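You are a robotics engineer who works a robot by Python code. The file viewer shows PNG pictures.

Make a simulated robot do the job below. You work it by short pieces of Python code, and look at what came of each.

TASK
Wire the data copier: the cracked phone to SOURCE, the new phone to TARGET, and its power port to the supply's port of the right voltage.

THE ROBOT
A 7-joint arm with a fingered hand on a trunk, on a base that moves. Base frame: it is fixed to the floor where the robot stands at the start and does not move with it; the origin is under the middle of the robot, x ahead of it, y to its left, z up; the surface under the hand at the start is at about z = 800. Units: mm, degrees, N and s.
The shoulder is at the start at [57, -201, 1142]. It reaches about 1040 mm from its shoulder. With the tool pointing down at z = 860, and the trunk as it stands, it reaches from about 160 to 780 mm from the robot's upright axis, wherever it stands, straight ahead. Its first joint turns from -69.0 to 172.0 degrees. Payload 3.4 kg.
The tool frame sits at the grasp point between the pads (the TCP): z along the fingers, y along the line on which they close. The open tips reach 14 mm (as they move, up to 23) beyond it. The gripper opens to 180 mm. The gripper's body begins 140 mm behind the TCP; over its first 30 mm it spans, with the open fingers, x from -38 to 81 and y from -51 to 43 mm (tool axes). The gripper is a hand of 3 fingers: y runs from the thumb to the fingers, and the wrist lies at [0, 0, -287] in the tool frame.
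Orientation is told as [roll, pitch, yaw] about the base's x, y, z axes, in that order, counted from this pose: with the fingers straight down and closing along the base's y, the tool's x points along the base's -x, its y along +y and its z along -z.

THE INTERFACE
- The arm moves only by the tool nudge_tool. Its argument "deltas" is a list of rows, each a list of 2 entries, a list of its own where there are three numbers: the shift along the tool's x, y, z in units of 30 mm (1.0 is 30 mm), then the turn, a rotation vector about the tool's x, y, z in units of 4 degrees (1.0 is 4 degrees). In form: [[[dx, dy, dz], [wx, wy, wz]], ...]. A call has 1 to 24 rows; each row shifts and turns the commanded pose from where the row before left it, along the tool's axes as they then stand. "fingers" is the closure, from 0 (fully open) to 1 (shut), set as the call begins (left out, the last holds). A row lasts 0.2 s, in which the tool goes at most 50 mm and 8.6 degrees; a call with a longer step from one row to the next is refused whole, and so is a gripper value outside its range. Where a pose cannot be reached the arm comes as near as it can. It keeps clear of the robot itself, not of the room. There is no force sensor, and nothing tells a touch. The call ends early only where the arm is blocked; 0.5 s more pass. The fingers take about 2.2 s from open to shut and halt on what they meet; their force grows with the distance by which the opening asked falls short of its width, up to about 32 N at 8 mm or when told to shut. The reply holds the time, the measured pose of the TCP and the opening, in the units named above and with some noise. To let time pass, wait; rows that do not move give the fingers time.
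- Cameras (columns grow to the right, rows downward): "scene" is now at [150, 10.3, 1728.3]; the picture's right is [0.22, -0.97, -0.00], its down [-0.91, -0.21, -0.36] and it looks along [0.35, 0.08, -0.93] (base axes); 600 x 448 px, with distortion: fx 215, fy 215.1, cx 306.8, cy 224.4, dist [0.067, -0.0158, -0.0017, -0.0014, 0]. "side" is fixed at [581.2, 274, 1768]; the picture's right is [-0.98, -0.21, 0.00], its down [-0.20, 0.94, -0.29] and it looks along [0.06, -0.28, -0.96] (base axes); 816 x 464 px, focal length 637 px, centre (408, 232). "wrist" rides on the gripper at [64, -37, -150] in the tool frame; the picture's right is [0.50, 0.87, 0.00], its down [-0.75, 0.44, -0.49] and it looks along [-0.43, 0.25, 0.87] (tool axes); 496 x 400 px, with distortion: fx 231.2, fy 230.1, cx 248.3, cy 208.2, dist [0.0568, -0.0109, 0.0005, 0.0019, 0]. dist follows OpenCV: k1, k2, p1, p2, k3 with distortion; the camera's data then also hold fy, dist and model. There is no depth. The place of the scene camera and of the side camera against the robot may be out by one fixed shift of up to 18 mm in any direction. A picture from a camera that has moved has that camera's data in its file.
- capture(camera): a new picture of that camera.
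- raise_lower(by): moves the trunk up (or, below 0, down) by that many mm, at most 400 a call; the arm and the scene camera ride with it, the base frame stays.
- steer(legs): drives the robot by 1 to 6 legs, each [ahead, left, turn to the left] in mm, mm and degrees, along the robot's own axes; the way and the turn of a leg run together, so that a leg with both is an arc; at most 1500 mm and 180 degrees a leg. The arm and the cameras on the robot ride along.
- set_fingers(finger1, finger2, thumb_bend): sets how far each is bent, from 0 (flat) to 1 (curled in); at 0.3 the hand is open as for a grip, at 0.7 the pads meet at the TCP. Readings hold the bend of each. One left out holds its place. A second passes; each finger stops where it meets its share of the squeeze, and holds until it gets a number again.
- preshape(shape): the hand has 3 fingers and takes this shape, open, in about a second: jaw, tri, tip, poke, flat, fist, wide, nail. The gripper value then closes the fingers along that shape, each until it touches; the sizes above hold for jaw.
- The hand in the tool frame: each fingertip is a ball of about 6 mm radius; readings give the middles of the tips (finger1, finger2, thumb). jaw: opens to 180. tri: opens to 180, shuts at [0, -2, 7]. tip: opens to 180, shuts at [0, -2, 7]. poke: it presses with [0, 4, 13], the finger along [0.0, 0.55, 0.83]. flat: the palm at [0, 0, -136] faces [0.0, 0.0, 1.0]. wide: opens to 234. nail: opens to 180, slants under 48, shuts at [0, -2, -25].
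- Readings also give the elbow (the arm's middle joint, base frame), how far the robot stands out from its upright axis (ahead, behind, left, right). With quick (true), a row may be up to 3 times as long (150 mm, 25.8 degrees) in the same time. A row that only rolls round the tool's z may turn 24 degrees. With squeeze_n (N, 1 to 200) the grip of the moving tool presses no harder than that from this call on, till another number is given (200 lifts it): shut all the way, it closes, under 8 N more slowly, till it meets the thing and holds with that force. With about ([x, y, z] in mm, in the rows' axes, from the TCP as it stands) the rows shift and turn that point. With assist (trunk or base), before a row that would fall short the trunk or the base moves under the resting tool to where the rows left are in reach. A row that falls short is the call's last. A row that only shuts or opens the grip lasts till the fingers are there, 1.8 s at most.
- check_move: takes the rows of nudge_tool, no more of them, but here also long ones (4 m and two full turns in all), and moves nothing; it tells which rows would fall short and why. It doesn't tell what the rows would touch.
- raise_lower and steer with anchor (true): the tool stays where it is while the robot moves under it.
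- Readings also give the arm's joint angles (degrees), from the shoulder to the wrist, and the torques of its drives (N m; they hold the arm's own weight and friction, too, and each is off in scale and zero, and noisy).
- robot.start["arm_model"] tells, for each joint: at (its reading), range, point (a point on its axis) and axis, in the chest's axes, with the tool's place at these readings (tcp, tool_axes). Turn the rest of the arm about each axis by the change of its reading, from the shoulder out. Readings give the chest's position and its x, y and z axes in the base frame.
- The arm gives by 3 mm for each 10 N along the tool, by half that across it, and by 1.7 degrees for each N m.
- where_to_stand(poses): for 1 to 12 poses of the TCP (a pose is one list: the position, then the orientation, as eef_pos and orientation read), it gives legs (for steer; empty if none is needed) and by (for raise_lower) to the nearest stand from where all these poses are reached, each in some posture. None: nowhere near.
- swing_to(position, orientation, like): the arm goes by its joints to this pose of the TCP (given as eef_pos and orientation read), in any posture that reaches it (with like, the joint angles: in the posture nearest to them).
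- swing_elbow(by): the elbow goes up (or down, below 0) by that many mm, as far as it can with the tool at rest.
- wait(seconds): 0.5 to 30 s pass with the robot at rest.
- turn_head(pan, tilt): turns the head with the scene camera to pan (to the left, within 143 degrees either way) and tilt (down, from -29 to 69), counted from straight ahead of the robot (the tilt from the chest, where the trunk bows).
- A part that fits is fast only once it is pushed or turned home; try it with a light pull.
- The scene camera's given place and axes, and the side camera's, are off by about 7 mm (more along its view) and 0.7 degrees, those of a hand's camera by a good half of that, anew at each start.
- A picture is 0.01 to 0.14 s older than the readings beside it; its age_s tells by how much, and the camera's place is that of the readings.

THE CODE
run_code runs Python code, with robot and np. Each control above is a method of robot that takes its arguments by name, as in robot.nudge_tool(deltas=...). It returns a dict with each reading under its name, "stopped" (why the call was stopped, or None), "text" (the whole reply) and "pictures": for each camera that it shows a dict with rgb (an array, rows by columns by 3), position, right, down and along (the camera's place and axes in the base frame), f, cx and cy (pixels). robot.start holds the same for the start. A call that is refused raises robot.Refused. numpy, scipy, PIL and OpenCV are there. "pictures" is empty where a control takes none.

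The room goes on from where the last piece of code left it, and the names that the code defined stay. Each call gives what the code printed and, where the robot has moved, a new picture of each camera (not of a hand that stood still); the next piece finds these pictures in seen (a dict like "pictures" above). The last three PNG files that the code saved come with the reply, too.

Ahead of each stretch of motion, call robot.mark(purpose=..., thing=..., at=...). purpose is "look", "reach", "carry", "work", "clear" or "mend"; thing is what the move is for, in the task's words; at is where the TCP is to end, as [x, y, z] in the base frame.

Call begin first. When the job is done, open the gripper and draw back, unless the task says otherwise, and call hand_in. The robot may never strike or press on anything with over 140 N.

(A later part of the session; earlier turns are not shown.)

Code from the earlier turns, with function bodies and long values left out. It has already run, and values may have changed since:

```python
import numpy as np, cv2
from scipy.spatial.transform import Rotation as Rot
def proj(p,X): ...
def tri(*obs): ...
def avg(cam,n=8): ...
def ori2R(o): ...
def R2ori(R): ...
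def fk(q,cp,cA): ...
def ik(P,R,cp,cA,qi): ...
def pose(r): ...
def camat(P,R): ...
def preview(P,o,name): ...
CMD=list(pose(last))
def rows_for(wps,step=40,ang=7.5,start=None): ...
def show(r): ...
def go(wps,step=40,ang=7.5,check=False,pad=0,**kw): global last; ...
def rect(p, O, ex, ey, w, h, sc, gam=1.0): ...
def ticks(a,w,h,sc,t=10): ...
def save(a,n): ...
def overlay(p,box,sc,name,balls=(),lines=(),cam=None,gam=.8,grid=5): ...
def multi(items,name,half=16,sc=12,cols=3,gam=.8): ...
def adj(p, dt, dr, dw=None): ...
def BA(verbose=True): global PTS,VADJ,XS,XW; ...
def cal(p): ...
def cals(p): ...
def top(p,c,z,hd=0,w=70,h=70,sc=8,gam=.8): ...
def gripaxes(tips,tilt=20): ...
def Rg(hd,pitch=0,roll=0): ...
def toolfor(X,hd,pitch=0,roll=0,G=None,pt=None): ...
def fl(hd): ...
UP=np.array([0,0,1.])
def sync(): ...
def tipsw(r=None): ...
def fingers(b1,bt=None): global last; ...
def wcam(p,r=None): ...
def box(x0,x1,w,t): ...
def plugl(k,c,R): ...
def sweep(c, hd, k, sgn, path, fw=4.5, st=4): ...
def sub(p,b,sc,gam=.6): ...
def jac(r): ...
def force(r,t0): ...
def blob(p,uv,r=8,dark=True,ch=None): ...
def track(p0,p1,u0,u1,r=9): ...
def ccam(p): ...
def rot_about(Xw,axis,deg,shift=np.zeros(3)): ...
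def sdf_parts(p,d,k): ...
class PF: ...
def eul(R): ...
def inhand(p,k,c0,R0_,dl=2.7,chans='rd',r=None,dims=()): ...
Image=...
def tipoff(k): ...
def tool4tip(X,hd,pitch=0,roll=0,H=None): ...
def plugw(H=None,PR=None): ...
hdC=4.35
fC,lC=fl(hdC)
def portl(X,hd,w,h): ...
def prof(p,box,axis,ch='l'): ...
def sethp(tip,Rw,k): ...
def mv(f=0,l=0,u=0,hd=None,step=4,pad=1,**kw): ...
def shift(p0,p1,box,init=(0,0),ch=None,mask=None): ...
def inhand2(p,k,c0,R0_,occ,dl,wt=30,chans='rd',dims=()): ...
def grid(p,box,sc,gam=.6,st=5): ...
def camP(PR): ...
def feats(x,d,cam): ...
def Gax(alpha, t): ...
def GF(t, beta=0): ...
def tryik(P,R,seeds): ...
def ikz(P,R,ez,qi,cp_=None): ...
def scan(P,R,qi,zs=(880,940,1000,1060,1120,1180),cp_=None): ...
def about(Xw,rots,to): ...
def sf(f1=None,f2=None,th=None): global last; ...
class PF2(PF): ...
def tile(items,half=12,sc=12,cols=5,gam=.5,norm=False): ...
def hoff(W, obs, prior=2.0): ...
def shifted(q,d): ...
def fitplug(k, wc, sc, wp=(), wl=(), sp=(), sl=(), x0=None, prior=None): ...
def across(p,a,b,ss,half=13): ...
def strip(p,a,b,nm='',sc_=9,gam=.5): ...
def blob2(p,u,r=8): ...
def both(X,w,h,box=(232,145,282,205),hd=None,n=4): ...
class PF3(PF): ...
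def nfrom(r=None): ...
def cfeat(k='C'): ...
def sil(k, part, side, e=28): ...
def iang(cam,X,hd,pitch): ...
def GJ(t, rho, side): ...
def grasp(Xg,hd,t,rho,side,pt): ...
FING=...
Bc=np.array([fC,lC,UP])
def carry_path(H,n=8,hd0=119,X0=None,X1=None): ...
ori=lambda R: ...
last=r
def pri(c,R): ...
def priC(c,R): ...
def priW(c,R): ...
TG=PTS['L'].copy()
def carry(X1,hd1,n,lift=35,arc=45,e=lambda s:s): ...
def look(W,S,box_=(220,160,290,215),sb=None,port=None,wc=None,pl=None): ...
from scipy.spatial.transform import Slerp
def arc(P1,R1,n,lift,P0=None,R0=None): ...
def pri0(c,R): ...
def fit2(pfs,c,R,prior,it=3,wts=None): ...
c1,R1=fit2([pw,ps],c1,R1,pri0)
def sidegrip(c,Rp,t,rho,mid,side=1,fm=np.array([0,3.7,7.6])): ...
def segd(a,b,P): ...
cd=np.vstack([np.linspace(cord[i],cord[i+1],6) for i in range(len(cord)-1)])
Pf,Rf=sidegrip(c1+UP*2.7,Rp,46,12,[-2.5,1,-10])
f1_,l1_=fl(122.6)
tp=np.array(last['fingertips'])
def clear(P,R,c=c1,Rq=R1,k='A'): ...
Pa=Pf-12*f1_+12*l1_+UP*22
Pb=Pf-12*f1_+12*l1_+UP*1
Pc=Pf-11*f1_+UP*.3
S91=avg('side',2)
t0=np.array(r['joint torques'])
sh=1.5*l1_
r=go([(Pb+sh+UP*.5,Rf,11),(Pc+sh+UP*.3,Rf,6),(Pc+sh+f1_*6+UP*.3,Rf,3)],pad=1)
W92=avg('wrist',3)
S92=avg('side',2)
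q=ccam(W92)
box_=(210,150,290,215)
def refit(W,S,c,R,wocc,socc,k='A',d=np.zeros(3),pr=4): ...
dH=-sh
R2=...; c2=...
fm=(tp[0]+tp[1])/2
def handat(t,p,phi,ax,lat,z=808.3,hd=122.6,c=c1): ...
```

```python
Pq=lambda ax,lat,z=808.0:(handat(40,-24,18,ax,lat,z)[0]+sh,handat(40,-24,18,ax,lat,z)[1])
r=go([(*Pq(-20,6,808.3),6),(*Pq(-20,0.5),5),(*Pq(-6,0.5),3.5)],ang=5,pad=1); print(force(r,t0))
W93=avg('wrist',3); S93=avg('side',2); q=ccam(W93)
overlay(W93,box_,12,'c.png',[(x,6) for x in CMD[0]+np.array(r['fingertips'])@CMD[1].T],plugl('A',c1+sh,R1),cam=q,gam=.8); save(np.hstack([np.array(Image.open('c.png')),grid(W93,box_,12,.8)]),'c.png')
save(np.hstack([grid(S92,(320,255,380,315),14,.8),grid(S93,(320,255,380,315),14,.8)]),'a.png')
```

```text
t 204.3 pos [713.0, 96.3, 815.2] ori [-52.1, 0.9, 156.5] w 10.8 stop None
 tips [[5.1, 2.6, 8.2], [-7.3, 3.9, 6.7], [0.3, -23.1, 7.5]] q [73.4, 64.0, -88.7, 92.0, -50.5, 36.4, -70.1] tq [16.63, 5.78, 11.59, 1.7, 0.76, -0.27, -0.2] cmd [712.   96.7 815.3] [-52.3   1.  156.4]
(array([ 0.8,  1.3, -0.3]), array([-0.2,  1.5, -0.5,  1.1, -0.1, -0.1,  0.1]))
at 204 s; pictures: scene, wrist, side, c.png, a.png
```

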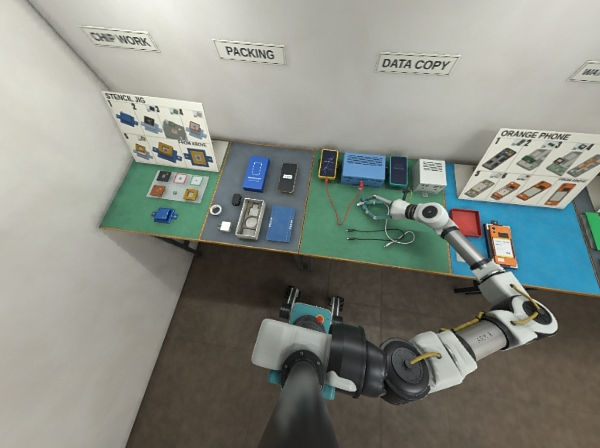

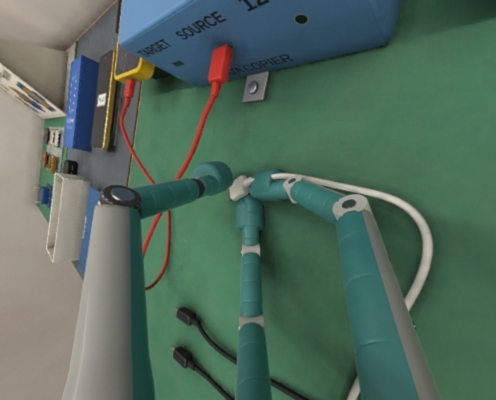

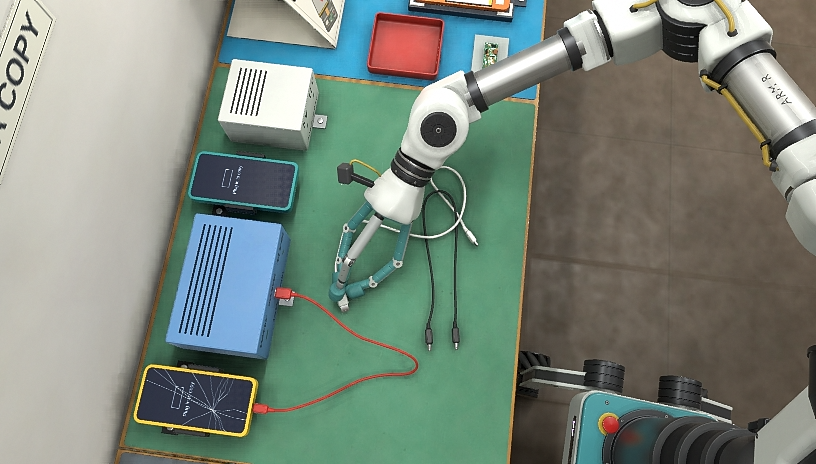

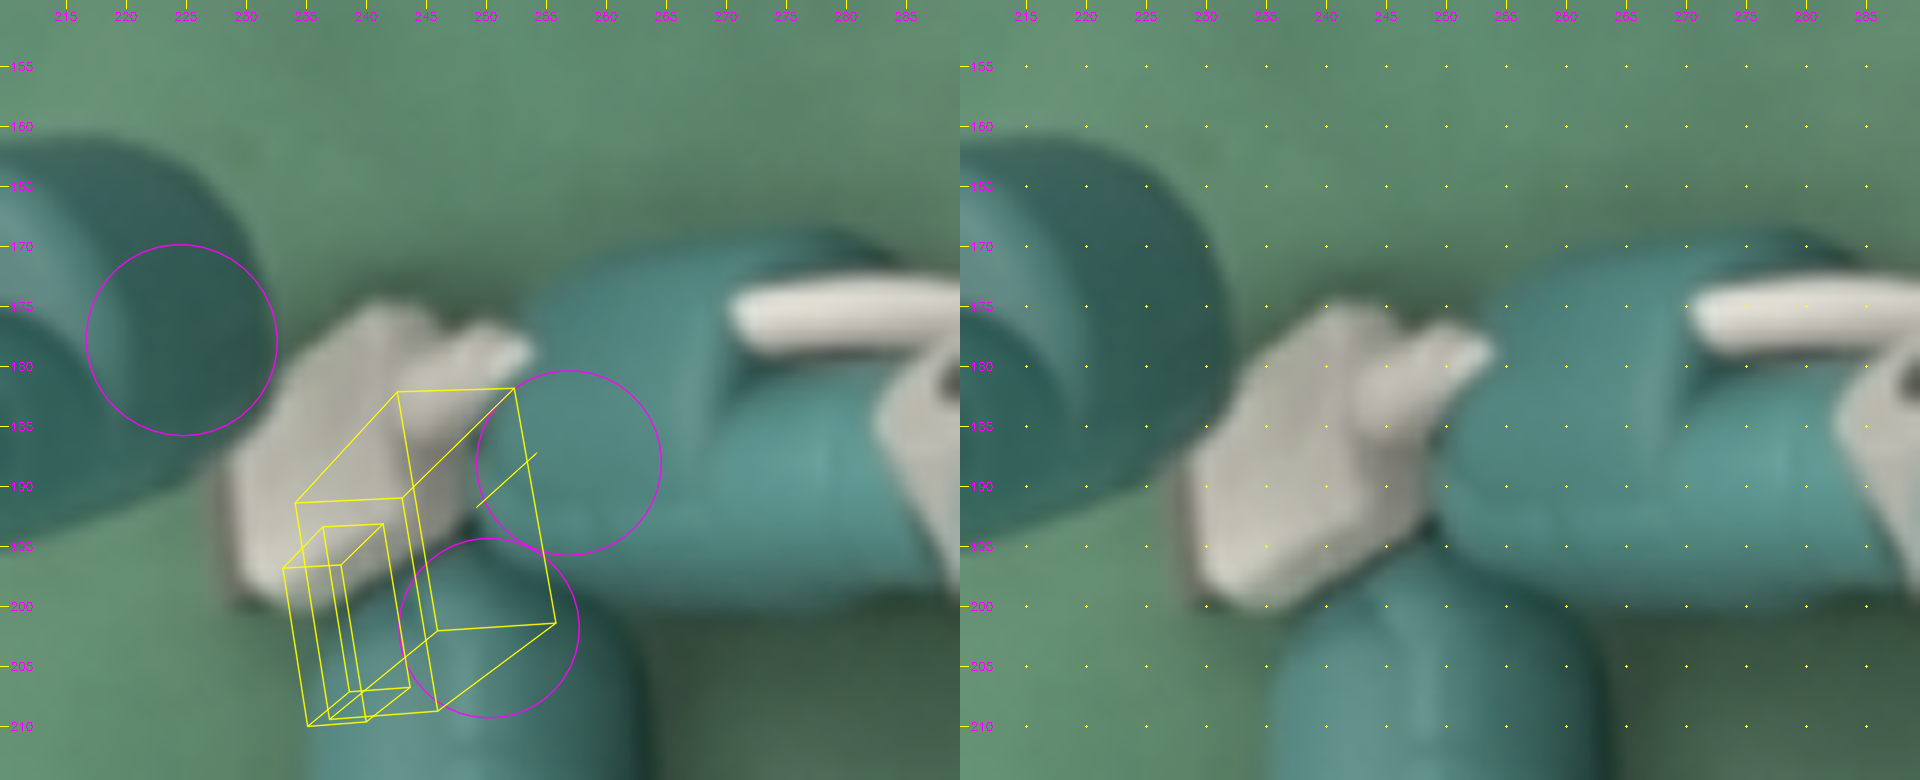

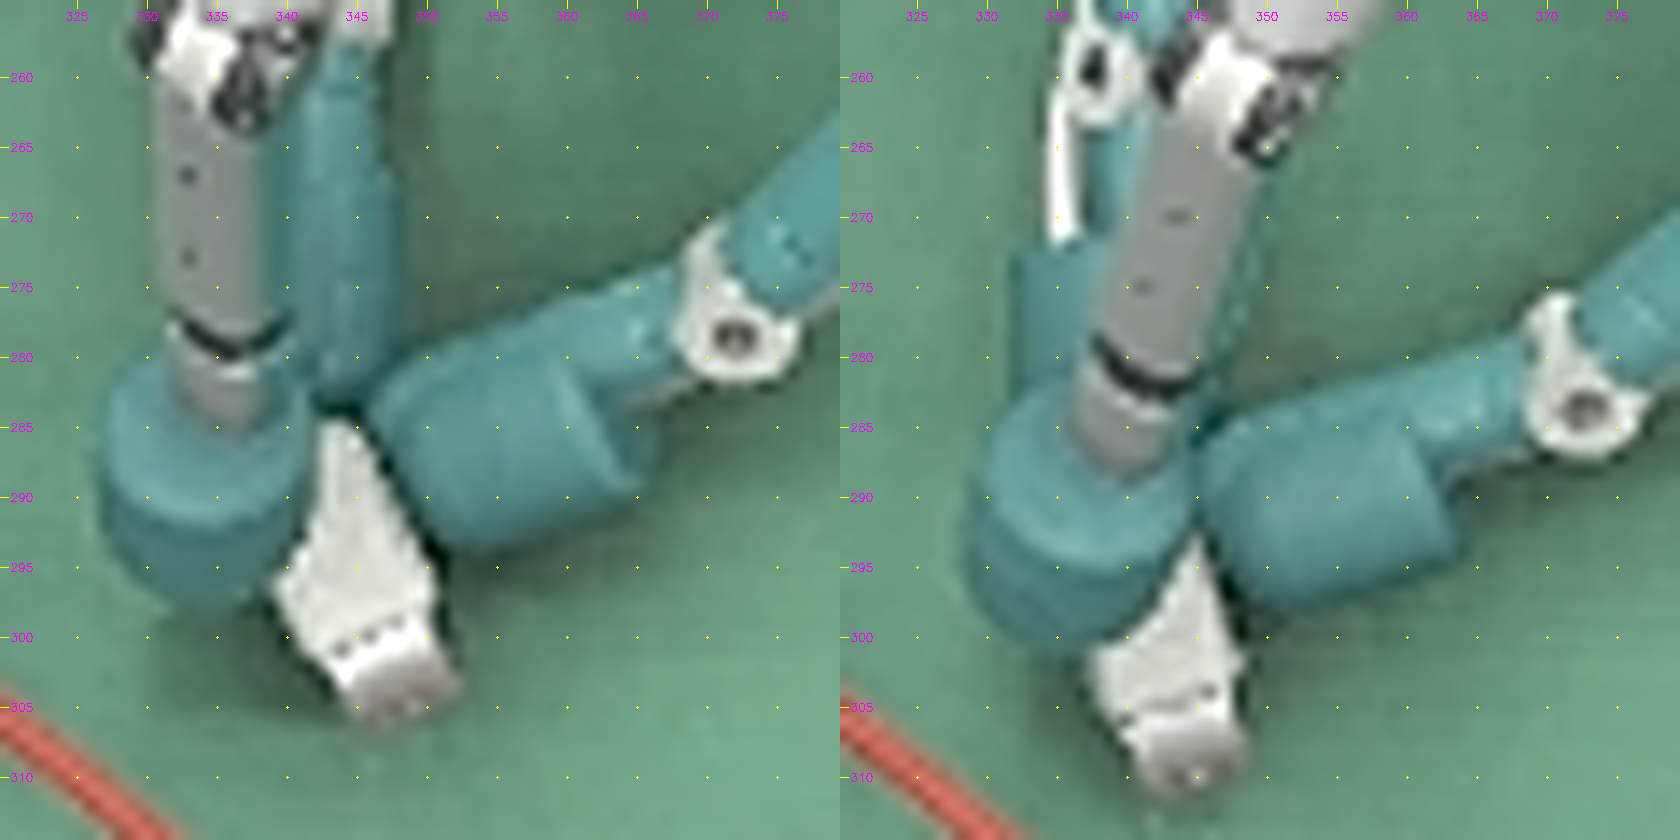

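```python
c3,R3=refit(W93,S93,np.array([716.,118,811]),Rg(116,-16,10),[[(252,170),(270,165),(270,210),(238,210),(237,201),(250,193),(250,183)],[(215,165),(232,165),(232,182),(228,187),(215,192)]],[[(325,275),(344.5,275),(344.5,293),(341,299),(337,301),(325,302)],[(344,270),(365,270),(365,300),(349,299),(345.5,292)]],d=dH)
print(clear(CMD[0]+dH,CMD[1],c3,R3), min((c3+R3@np.array([20.25,s*5.2,-2.25]))[2] for s in(1,-1)))
```

```text
[715.76 117.61 809.8 ] [122.72 -13.13   8.07]
(array([[-16.4,   5.1,  -6.1],
       [ -7.4,  13.8,  -5.6],
       [ -8.7,  -1.3,  18. ]]), array([-0.9,  0.7,  8. ]), array([808.3, 808. , 829. ])) 802.3251977094475
at 204 s; pictures: a.png, c.png
```

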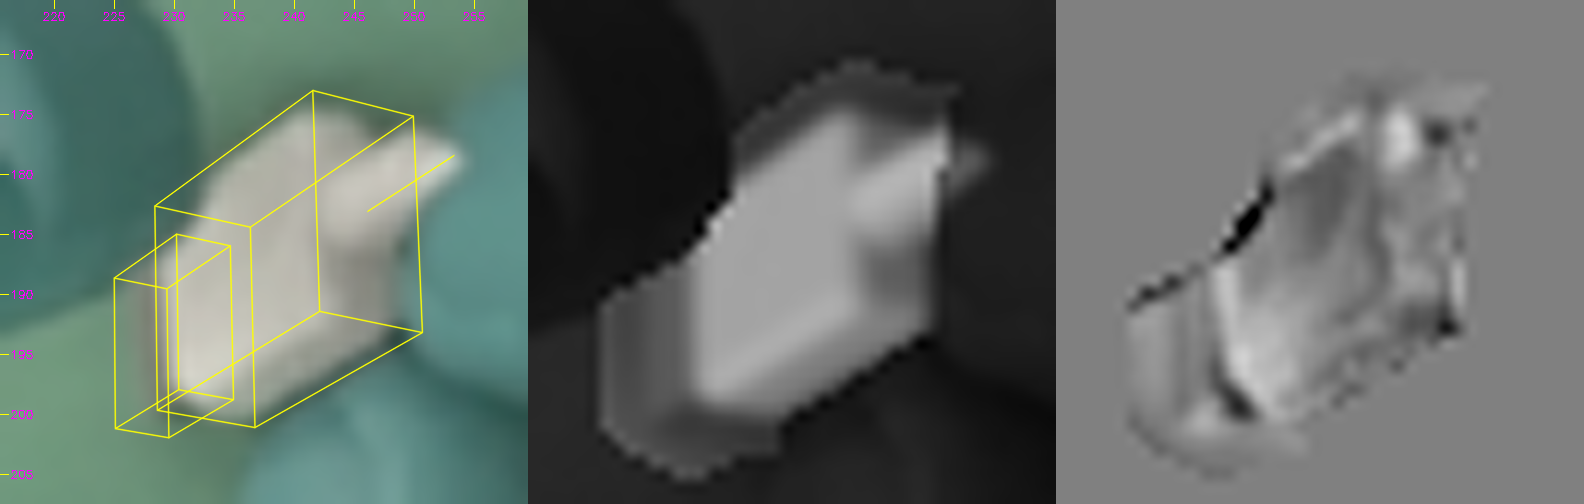

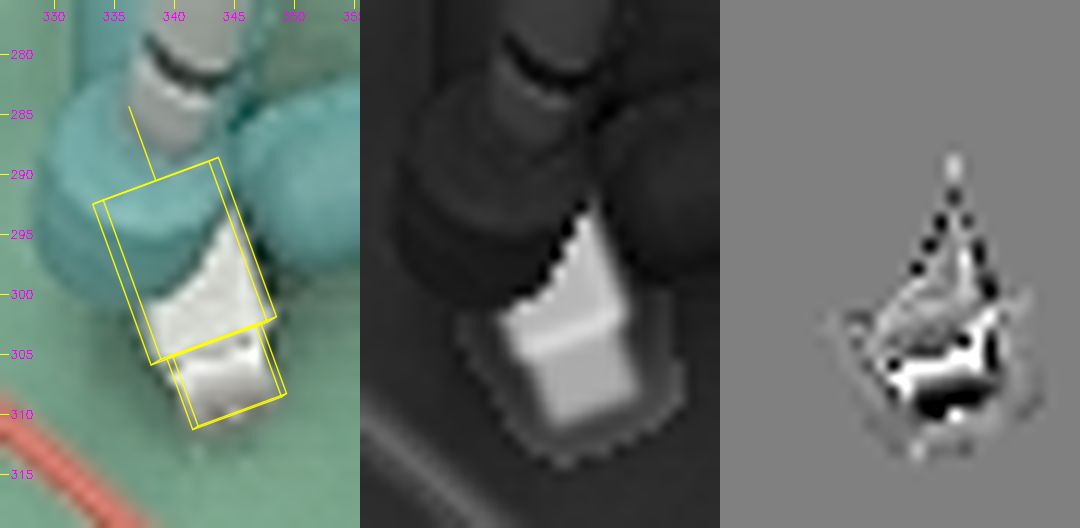

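```python
sf(th=.575); tp=np.array(last['fingertips']); fm=(tp[0]+tp[1])/2
def topgrip(c,Rp,t,mid,side=1):
    R=Rp@GF(t,180 if side>0 else 0).T; return c+Rp@np.array(mid,float)-R@fm,R
Rp=Rg(122.7,-15,0); f3,l3=fl(122.7)
Pt_,Rt_=topgrip(c3-dH,Rp,42,[-2.5,18,4.5])
M0=CMD[0]+CMD[1]@fm; M1=M0+l3*9+UP*4; M2=Pt_+Rt_@fm
sl=Slerp([0,1],Rot.from_matrix([CMD[1],Rt_])); wps=[(M1-CMD[1]@fm,CMD[1],10)]
for s in np.linspace(0,1,9)[1:]:
    R=sl(s).as_matrix(); wps.append((M1+(M2-M1)*s-R@fm,R))
for w in wps: print(clear(w[0]+dH,w[1],c3,R3)[1:])
r=go(wps,ang=8.5,pad=0); t0=np.array(r['joint torques'])
W94=avg('wrist',3); S94=avg('side',3); q=ccam(W94)
box_=(195,140,285,215)
overlay(W94,box_,11,'c.png',[(x,6) for x in CMD[0]+np.array(r['fingertips'])@CMD[1].T],plugl('A',c3-dH,R3),cam=q,gam=.8); save(np.hstack([np.array(Image.open('c.png')),grid(W94,box_,11,.8)]),'c.png')
save(np.hstack([grid(S93,(315,260,375,320),14,.8),grid(S94,(315,260,375,320),14,.8)]),'a.png')
```

```text
bend [0.7, 0.69, 0.57] tips [[5.1, 2.6, 8.2], [-7.3, 3.9, 6.7], [0.1, -34.5, 8.5]] pos [712.8, 96.5, 815.3] [-52.1, 0.9, 156.5] None
(array([ 4.3,  9.5, 20.7]), array([812.3, 812. , 841.4]))
(array([ 3.5,  9.3, 19.1]), array([812. , 812.9, 839.2]))
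(array([ 2.9,  9. , 17. ]), array([811.8, 813.9, 836.6]))
(array([ 2.4,  8.6, 14.6]), array([811.6, 814.8, 833.4]))
(array([ 2.2,  8.2, 12.2]), array([811.4, 815.6, 829.9]))
(array([ 2.1,  7.8, 10.1]), array([811.3, 816.4, 826. ]))
(array([2.4, 7.4, 8.2]), array([811.2, 817.1, 821.9]))
(array([2.8, 7. , 6.7]), array([811.2, 817.7, 817.7]))
(array([3.3, 6.6, 5.8]), array([811.3, 818.3, 813.3]))
t 207.7 pos [705.1, 103.9, 821.9] ori [0.2, -27.1, 122.6] w 23.4 stop None
 tips [[5.1, 2.6, 8.2], [-7.3, 3.9, 6.7], [0.1, -34.5, 8.5]] q [95.6, 37.6, -104.6, 61.7, -56.8, 81.9, -14.5] tq [24.04, -1.03, 10.41, -1.07, 0.97, 0.17, -0.25] cmd [705.1 104.1 820.9] [  0.  -27.  122.7]
at 208 s; pictures: scene, wrist, side, c.png, a.png
```

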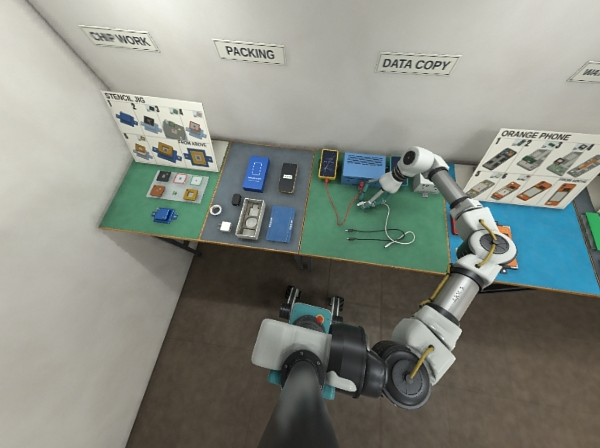

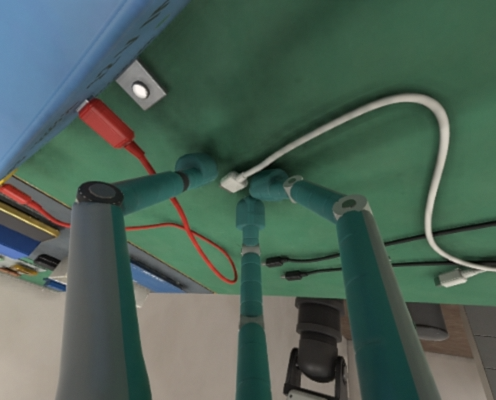

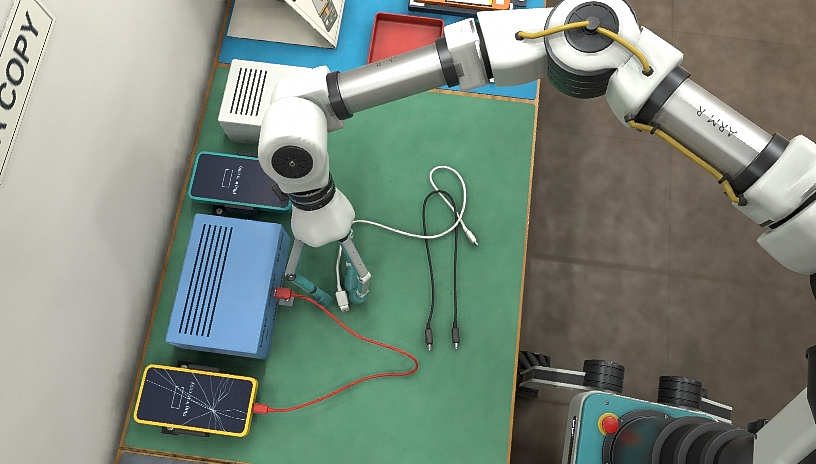

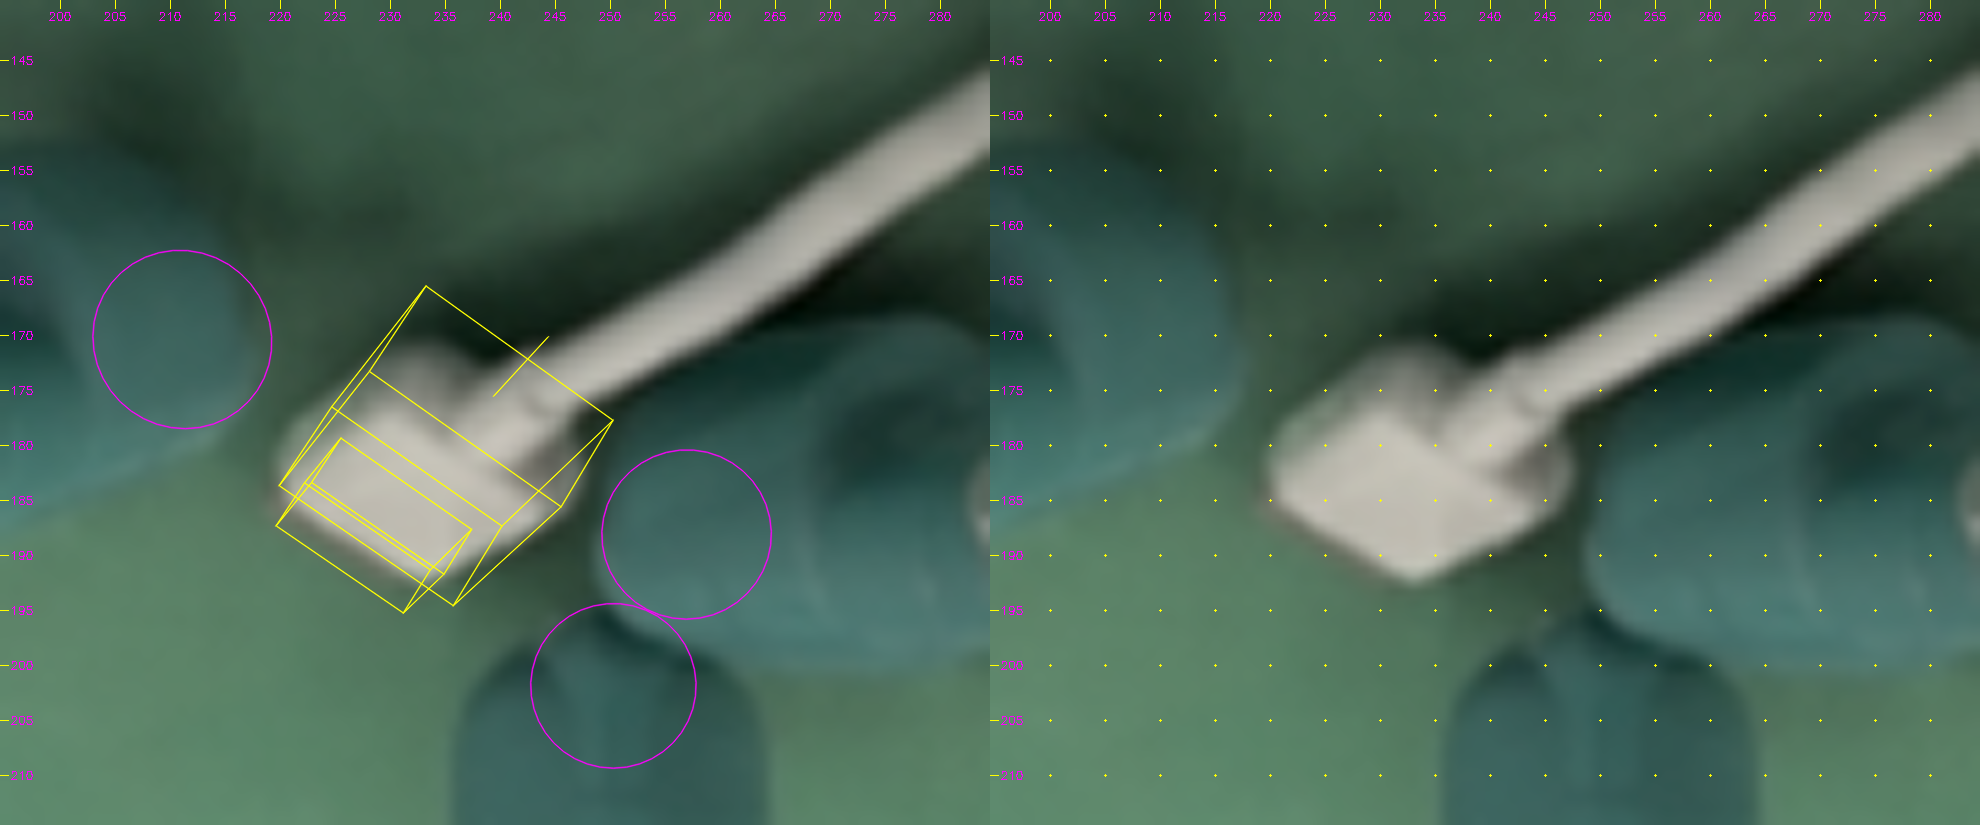

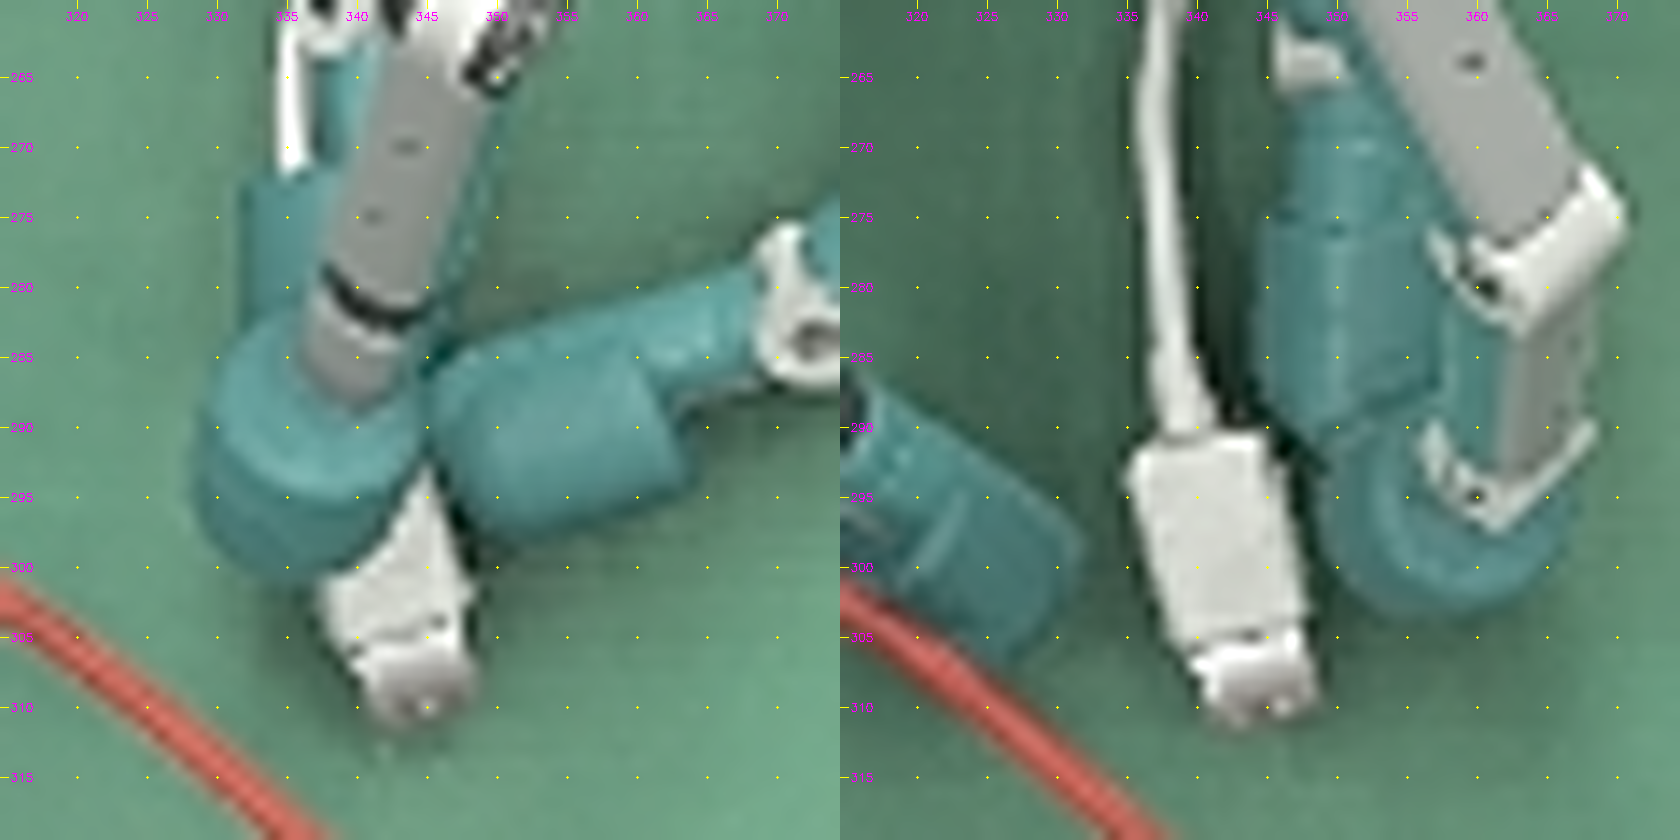

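```python
c4,R4=refit(W94,S94,c3+UP*1,Rg(118,-18,4),[[(245,165),(270,155),(270,175),(248,179),(243,174)]],[[(330,270),(345,270),(345,283),(330,283)]],d=np.array(last['eef_pos'])-CMD[0])
print(clear(np.array(last['eef_pos']),CMD[1],c4,R4), min((c4+R4@np.array([20.25,s*5.2,-2.25]))[2] for s in(1,-1)))
```

```text
[714.98 117.15 812.05] [116.7  -15.86  -2.44]
(array([[ -8.2,  17.4,  -1.4],
       [ -0.3,  19.3,   8.2],
       [ -0.6, -19.2,   1.3]]), array([3.5, 6.8, 5.4]), array([812.3, 819.2, 814.3])) 804.1360270161284
at 208 s; pictures: a.png, c.png
```

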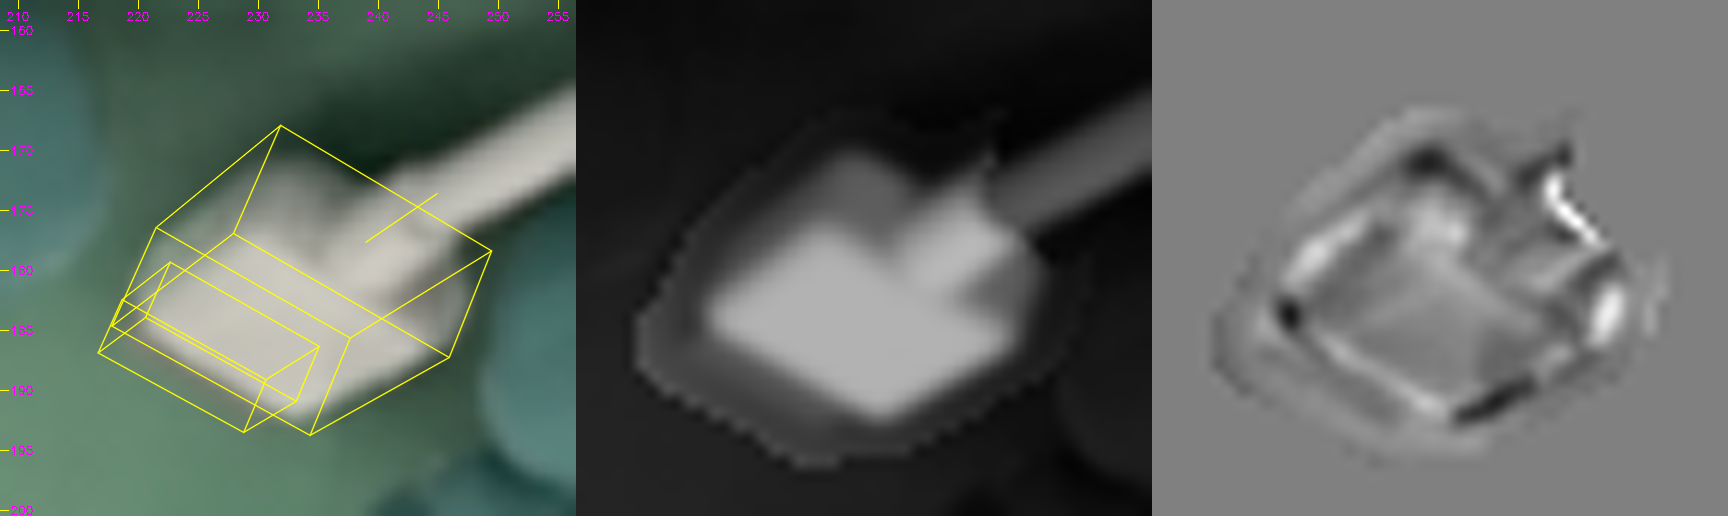

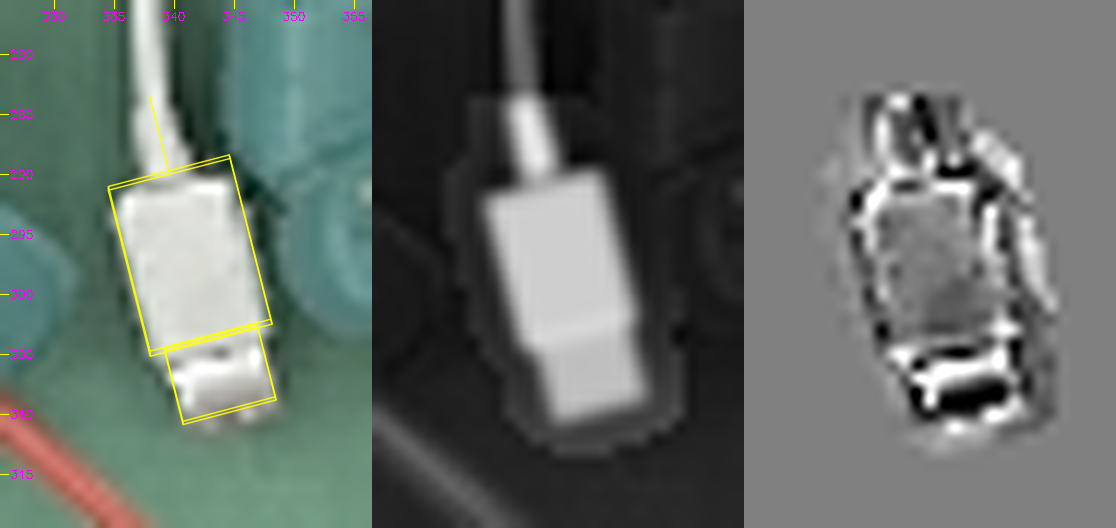

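```python
d4=np.array(last['eef_pos'])-CMD[0]
fm=np.array([0,3.6,7.5]); P,R=topgrip(c4-d4,Rg(117,-17,-1),42,[-2.5,15.3,0.3])
r=go([(P,R,4)],ang=4,pad=1,squeeze_n=13); print(force(r,t0))
sf(.705,.705,.665)
W95=avg('wrist',3); S95=avg('side',3); q=ccam(W95); print(force(last,t0))
overlay(W95,box_,11,'c.png',[(x,6) for x in CMD[0]+np.array(last['fingertips'])@CMD[1].T],plugl('A',c4-d4,R4),cam=q,gam=.8); save(np.hstack([np.array(Image.open('c.png')),grid(W95,box_,11,.8)]),'c.png')
save(np.hstack([grid(S94,(315,260,375,320),14,.8),grid(S95,(315,260,375,320),14,.8)]),'a.png')
```

```text
t 208.7 pos [706.3, 107.6, 819.7] ori [-1.1, -25.1, 117.7] w 23.4 stop None
 tips [[5.1, 2.6, 8.2], [-7.3, 3.9, 6.7], [0.1, -34.5, 8.5]] q [96.3, 39.9, -104.7, 66.8, -58.8, 76.9, -7.2] tq [23.21, -0.13, 10.98, -0.87, 0.93, -0.04, -0.24] cmd [707.  107.1 818.7] [ -1.1 -25.  117.7]
(array([-0.6, -0.2,  0.3]), array([-0.9,  1. ,  0.5,  0.3, -0. , -0. ,  0. ]))
bend [0.69, 0.69, 0.66] tips [[7.1, 5.3, 7.4], [-5.8, 5.6, 8.8], [0.1, -17.9, 8.0]] pos [706.2, 107.8, 819.8] [-1.1, -25.1, 117.7] None
(array([-0.4,  0.2,  0.7]), array([-1.3,  0.3,  0.5, -0.2,  0. ,  0. , -0. ]))
at 210 s; pictures: scene, wrist, side, c.png, a.png
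```

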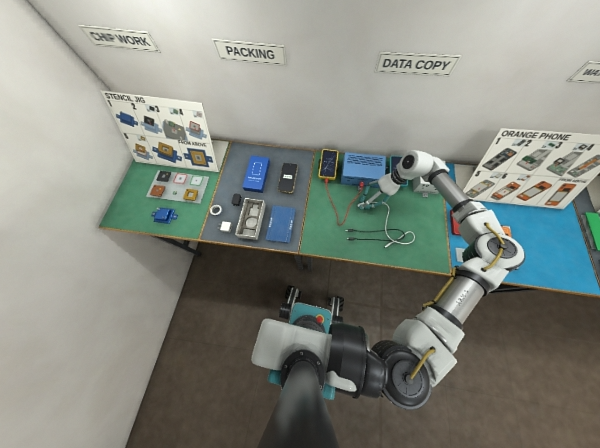

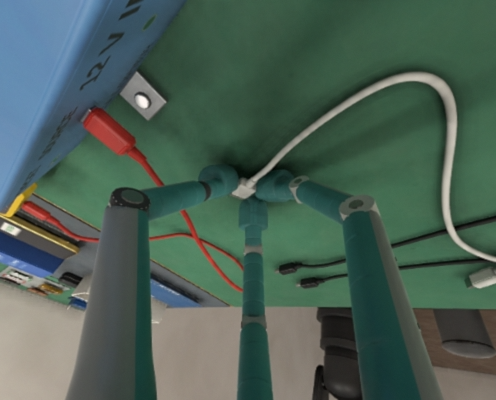

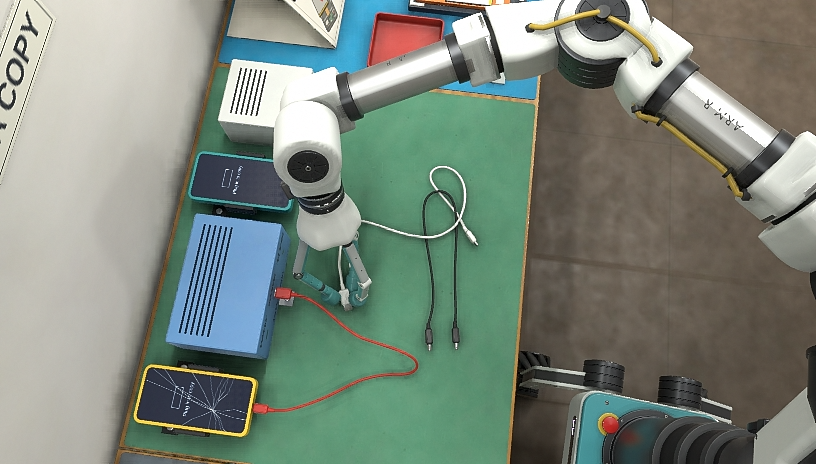

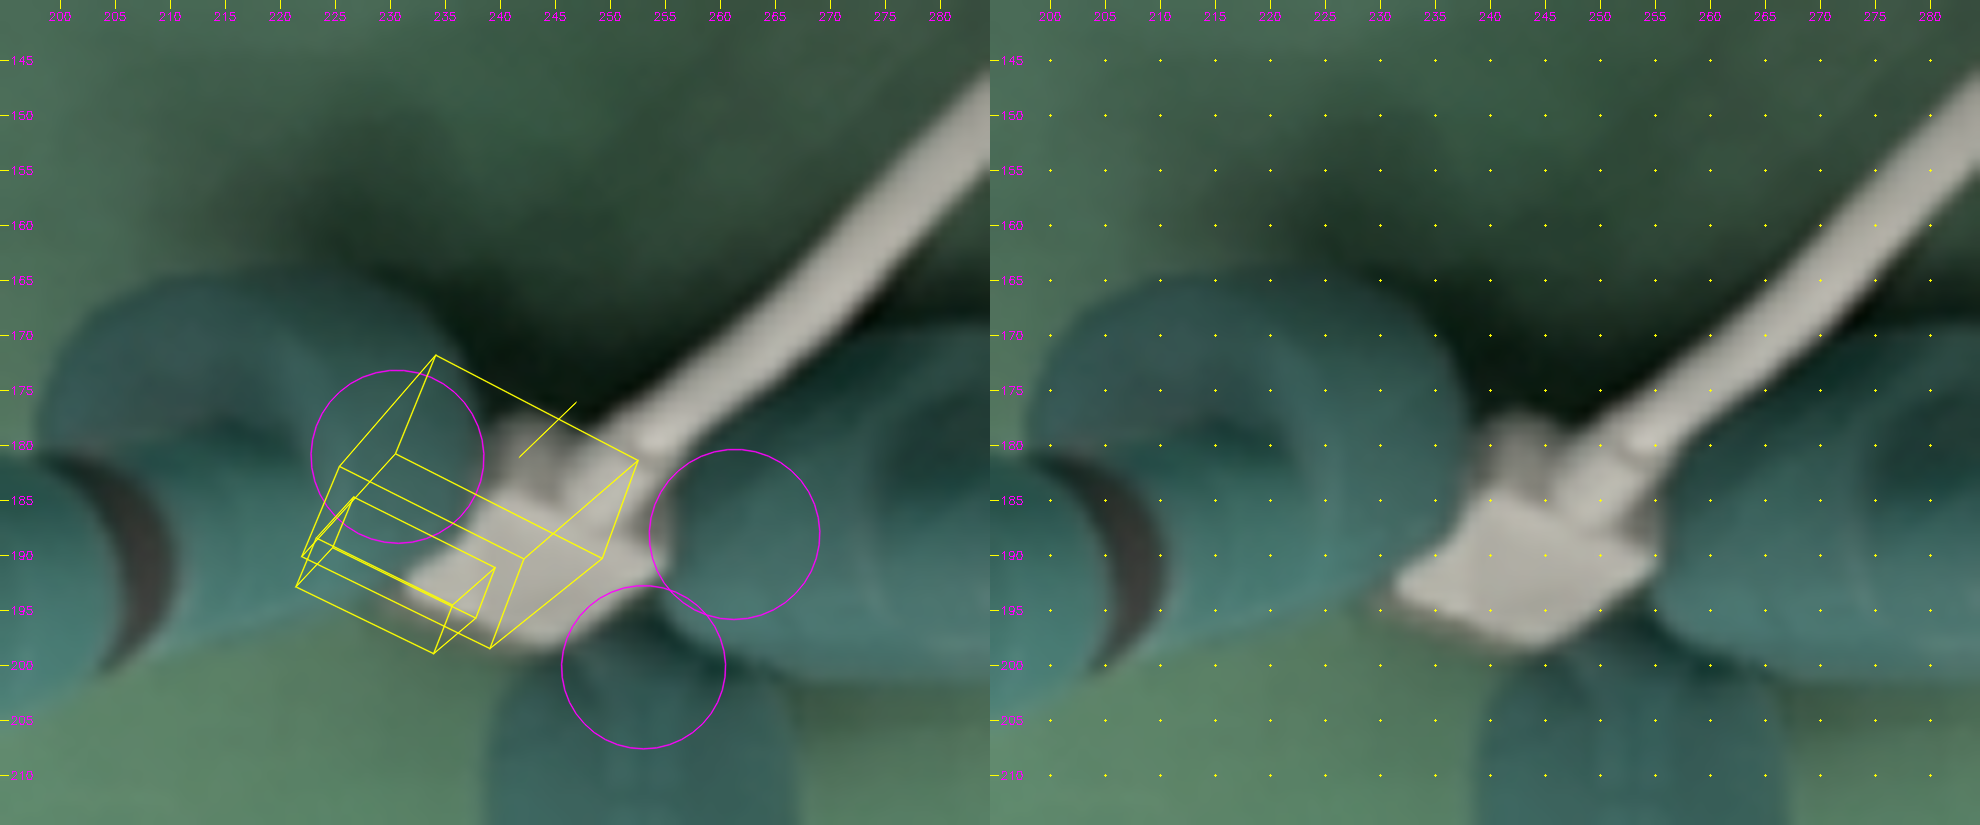

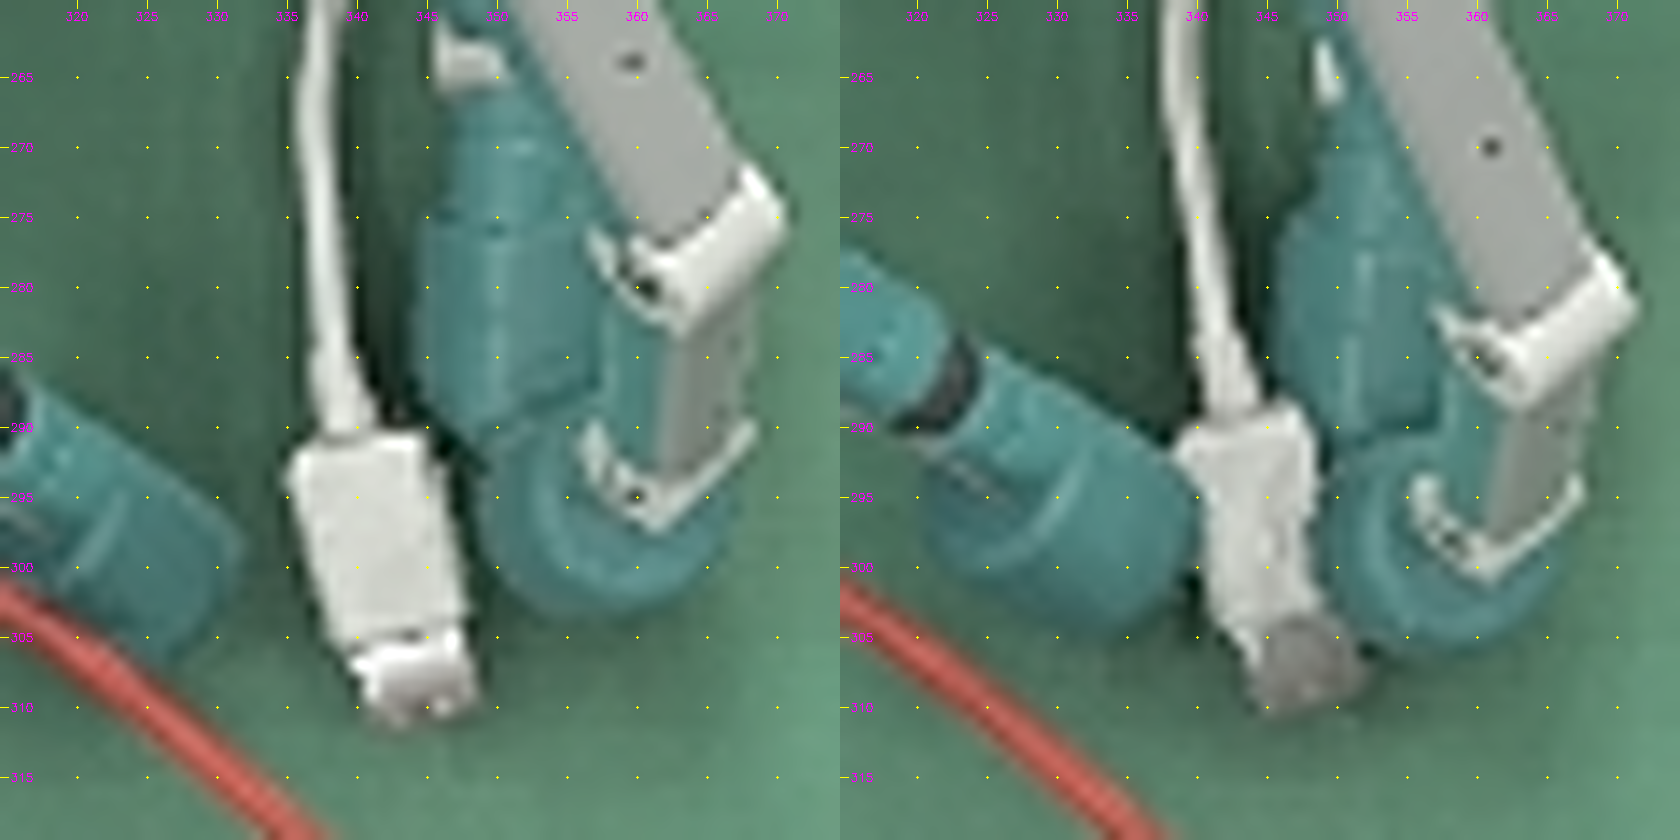

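```python
d5=np.array(last['eef_pos'])-CMD[0]
wocc=[[(251,170),(270,160),(270,215),(240,215),(246,199),(256,192),(256,181),(251,177)],[(215,160),(239,160),(239,181),(236,189),(230,193),(215,198)]]
c5,R5=refit(W95,S95,c4+l3*6,Rg(117,-20,-3),wocc,[[(330,270),(350,270),(350,283),(330,283)],[(325,285),(338,289),(341,296),(340,304),(325,305)],[(346,280),(362,280),(362,307),(351,305),(347.5,299),(349,291)]],d=d5)
tp=np.array(last['fingertips']); print(clear(np.array(last['eef_pos']),CMD[1],c5,R5), min((c5+R5@np.array([20.25,s*5.2,-2.25]))[2] for s in(1,-1)))
```

```text
[710.32 114.8  812.3 ] [115.94 -16.38  -8.67]
(array([[ -6.9,  12.4,  -2.6],
       [  3.6,  11.9,   4.9],
       [ -0.9, -11.1,  -1.4]]), array([-1.5, -1.3, -2.8]), array([810. , 814.2, 812.8])) 803.7011131925782
at 210 s; pictures: a.png, c.png
```

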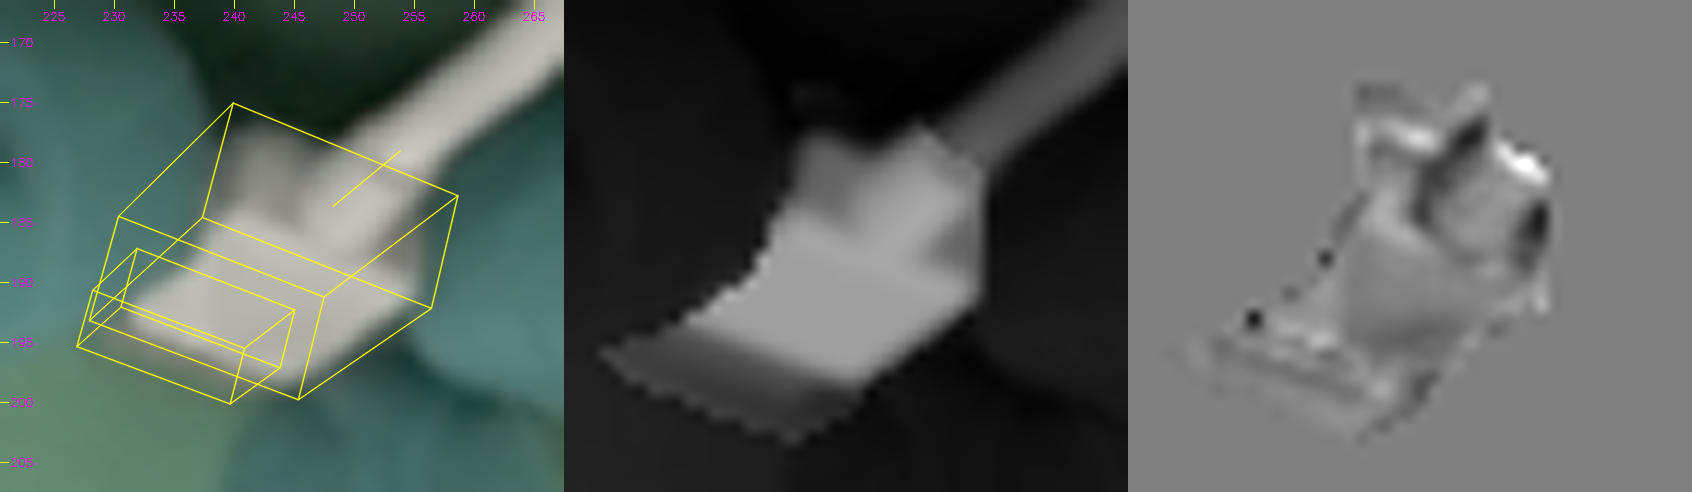

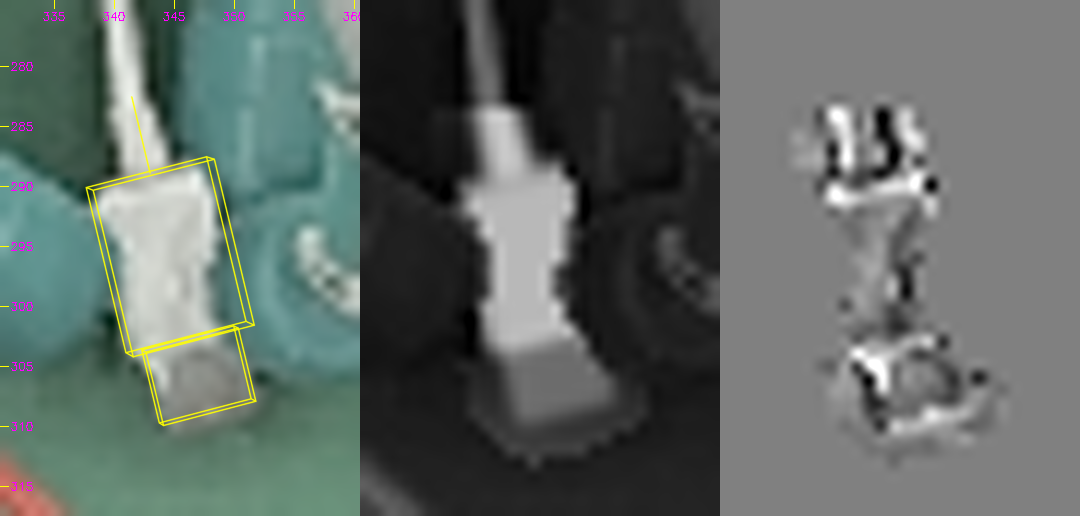

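```python
sethp(c5-d5+R5[:,0]*tipoff('A'),R5,'A')
Pt,Rt=tool4tip(TG+fC*8.5,hdC,0,0); FING.update(t1=tuple(tp[0]),t2=tuple(tp[1]),tt=tuple(tp[2]),mt=(0,-60,-69))
for n,v in FING.items(): print(n,(Bc@(Pt+Rt@np.array(v)-TG)).round(1))
wps=carry(TG-fC*36+UP*25,hdC,15,lift=42,arc=22)+[(*tool4tip(TG-fC*24,hdC),14)]
rows,end=rows_for(wps,45,8.5); tx=robot.check_move(deltas=rows)['text']; print(len(rows),tx)
if 'every row' in tx:
    robot.mark(purpose="carry",thing="white cable, USB-A plug to TARGET",at=[float(v) for v in Pt])
    r=go(wps,step=45,ang=8.5); t0=np.array(r['joint torques'])
    W96=avg('wrist',4); S96=avg('side',4); look(W96,S96,port=(TG,hdC,12.7,5.2))
```

```text
t1 [-18.7  12.4  -2.6]
d1 [-53.   24.3   6.8]
m1 [-95.5  28.4  32.2]
b1 [-133.6   10.7   93.4]
t2 [-8.1 11.9  4.9]
d2 [-11.8  20.4  43. ]
m2 [-31.   22.2  88.7]
b2 [-88.6   6.4 132.9]
tt [-12.6 -11.1  -1.4]
mt [-62.7 -61.2  50.4]
cam [-164.7  -42.5   71.4]
wrist [-207.9  -25.2  219.9]
18 every row is in reach
fingertips at the last pose, as now bent (base frame): [[752.0, 207.0, 839.0], [762.0, 207.0, 847.0], [760.0, 183.0, 840.0]]
t 214.4 pos [753.7, 198.5, 848.6] ori [9.8, -41.1, -1.0] w 9.6 stop None
 tips [[8.7, 3.7, 7.7], [-7.0, 7.6, 8.1], [0.2, -17.5, 9.1]] q [99.5, 38.8, -98.9, 107.8, -129.3, 61.8, 168.8] tq [19.68, -0.69, 12.14, -0.13, 0.17, -0.25, -0.22] cmd [752.6 199.2 848.1] [  9.8 -41.1  -1.1]
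at 215 s; pictures: scene, wrist, side, a.png, c.png
```

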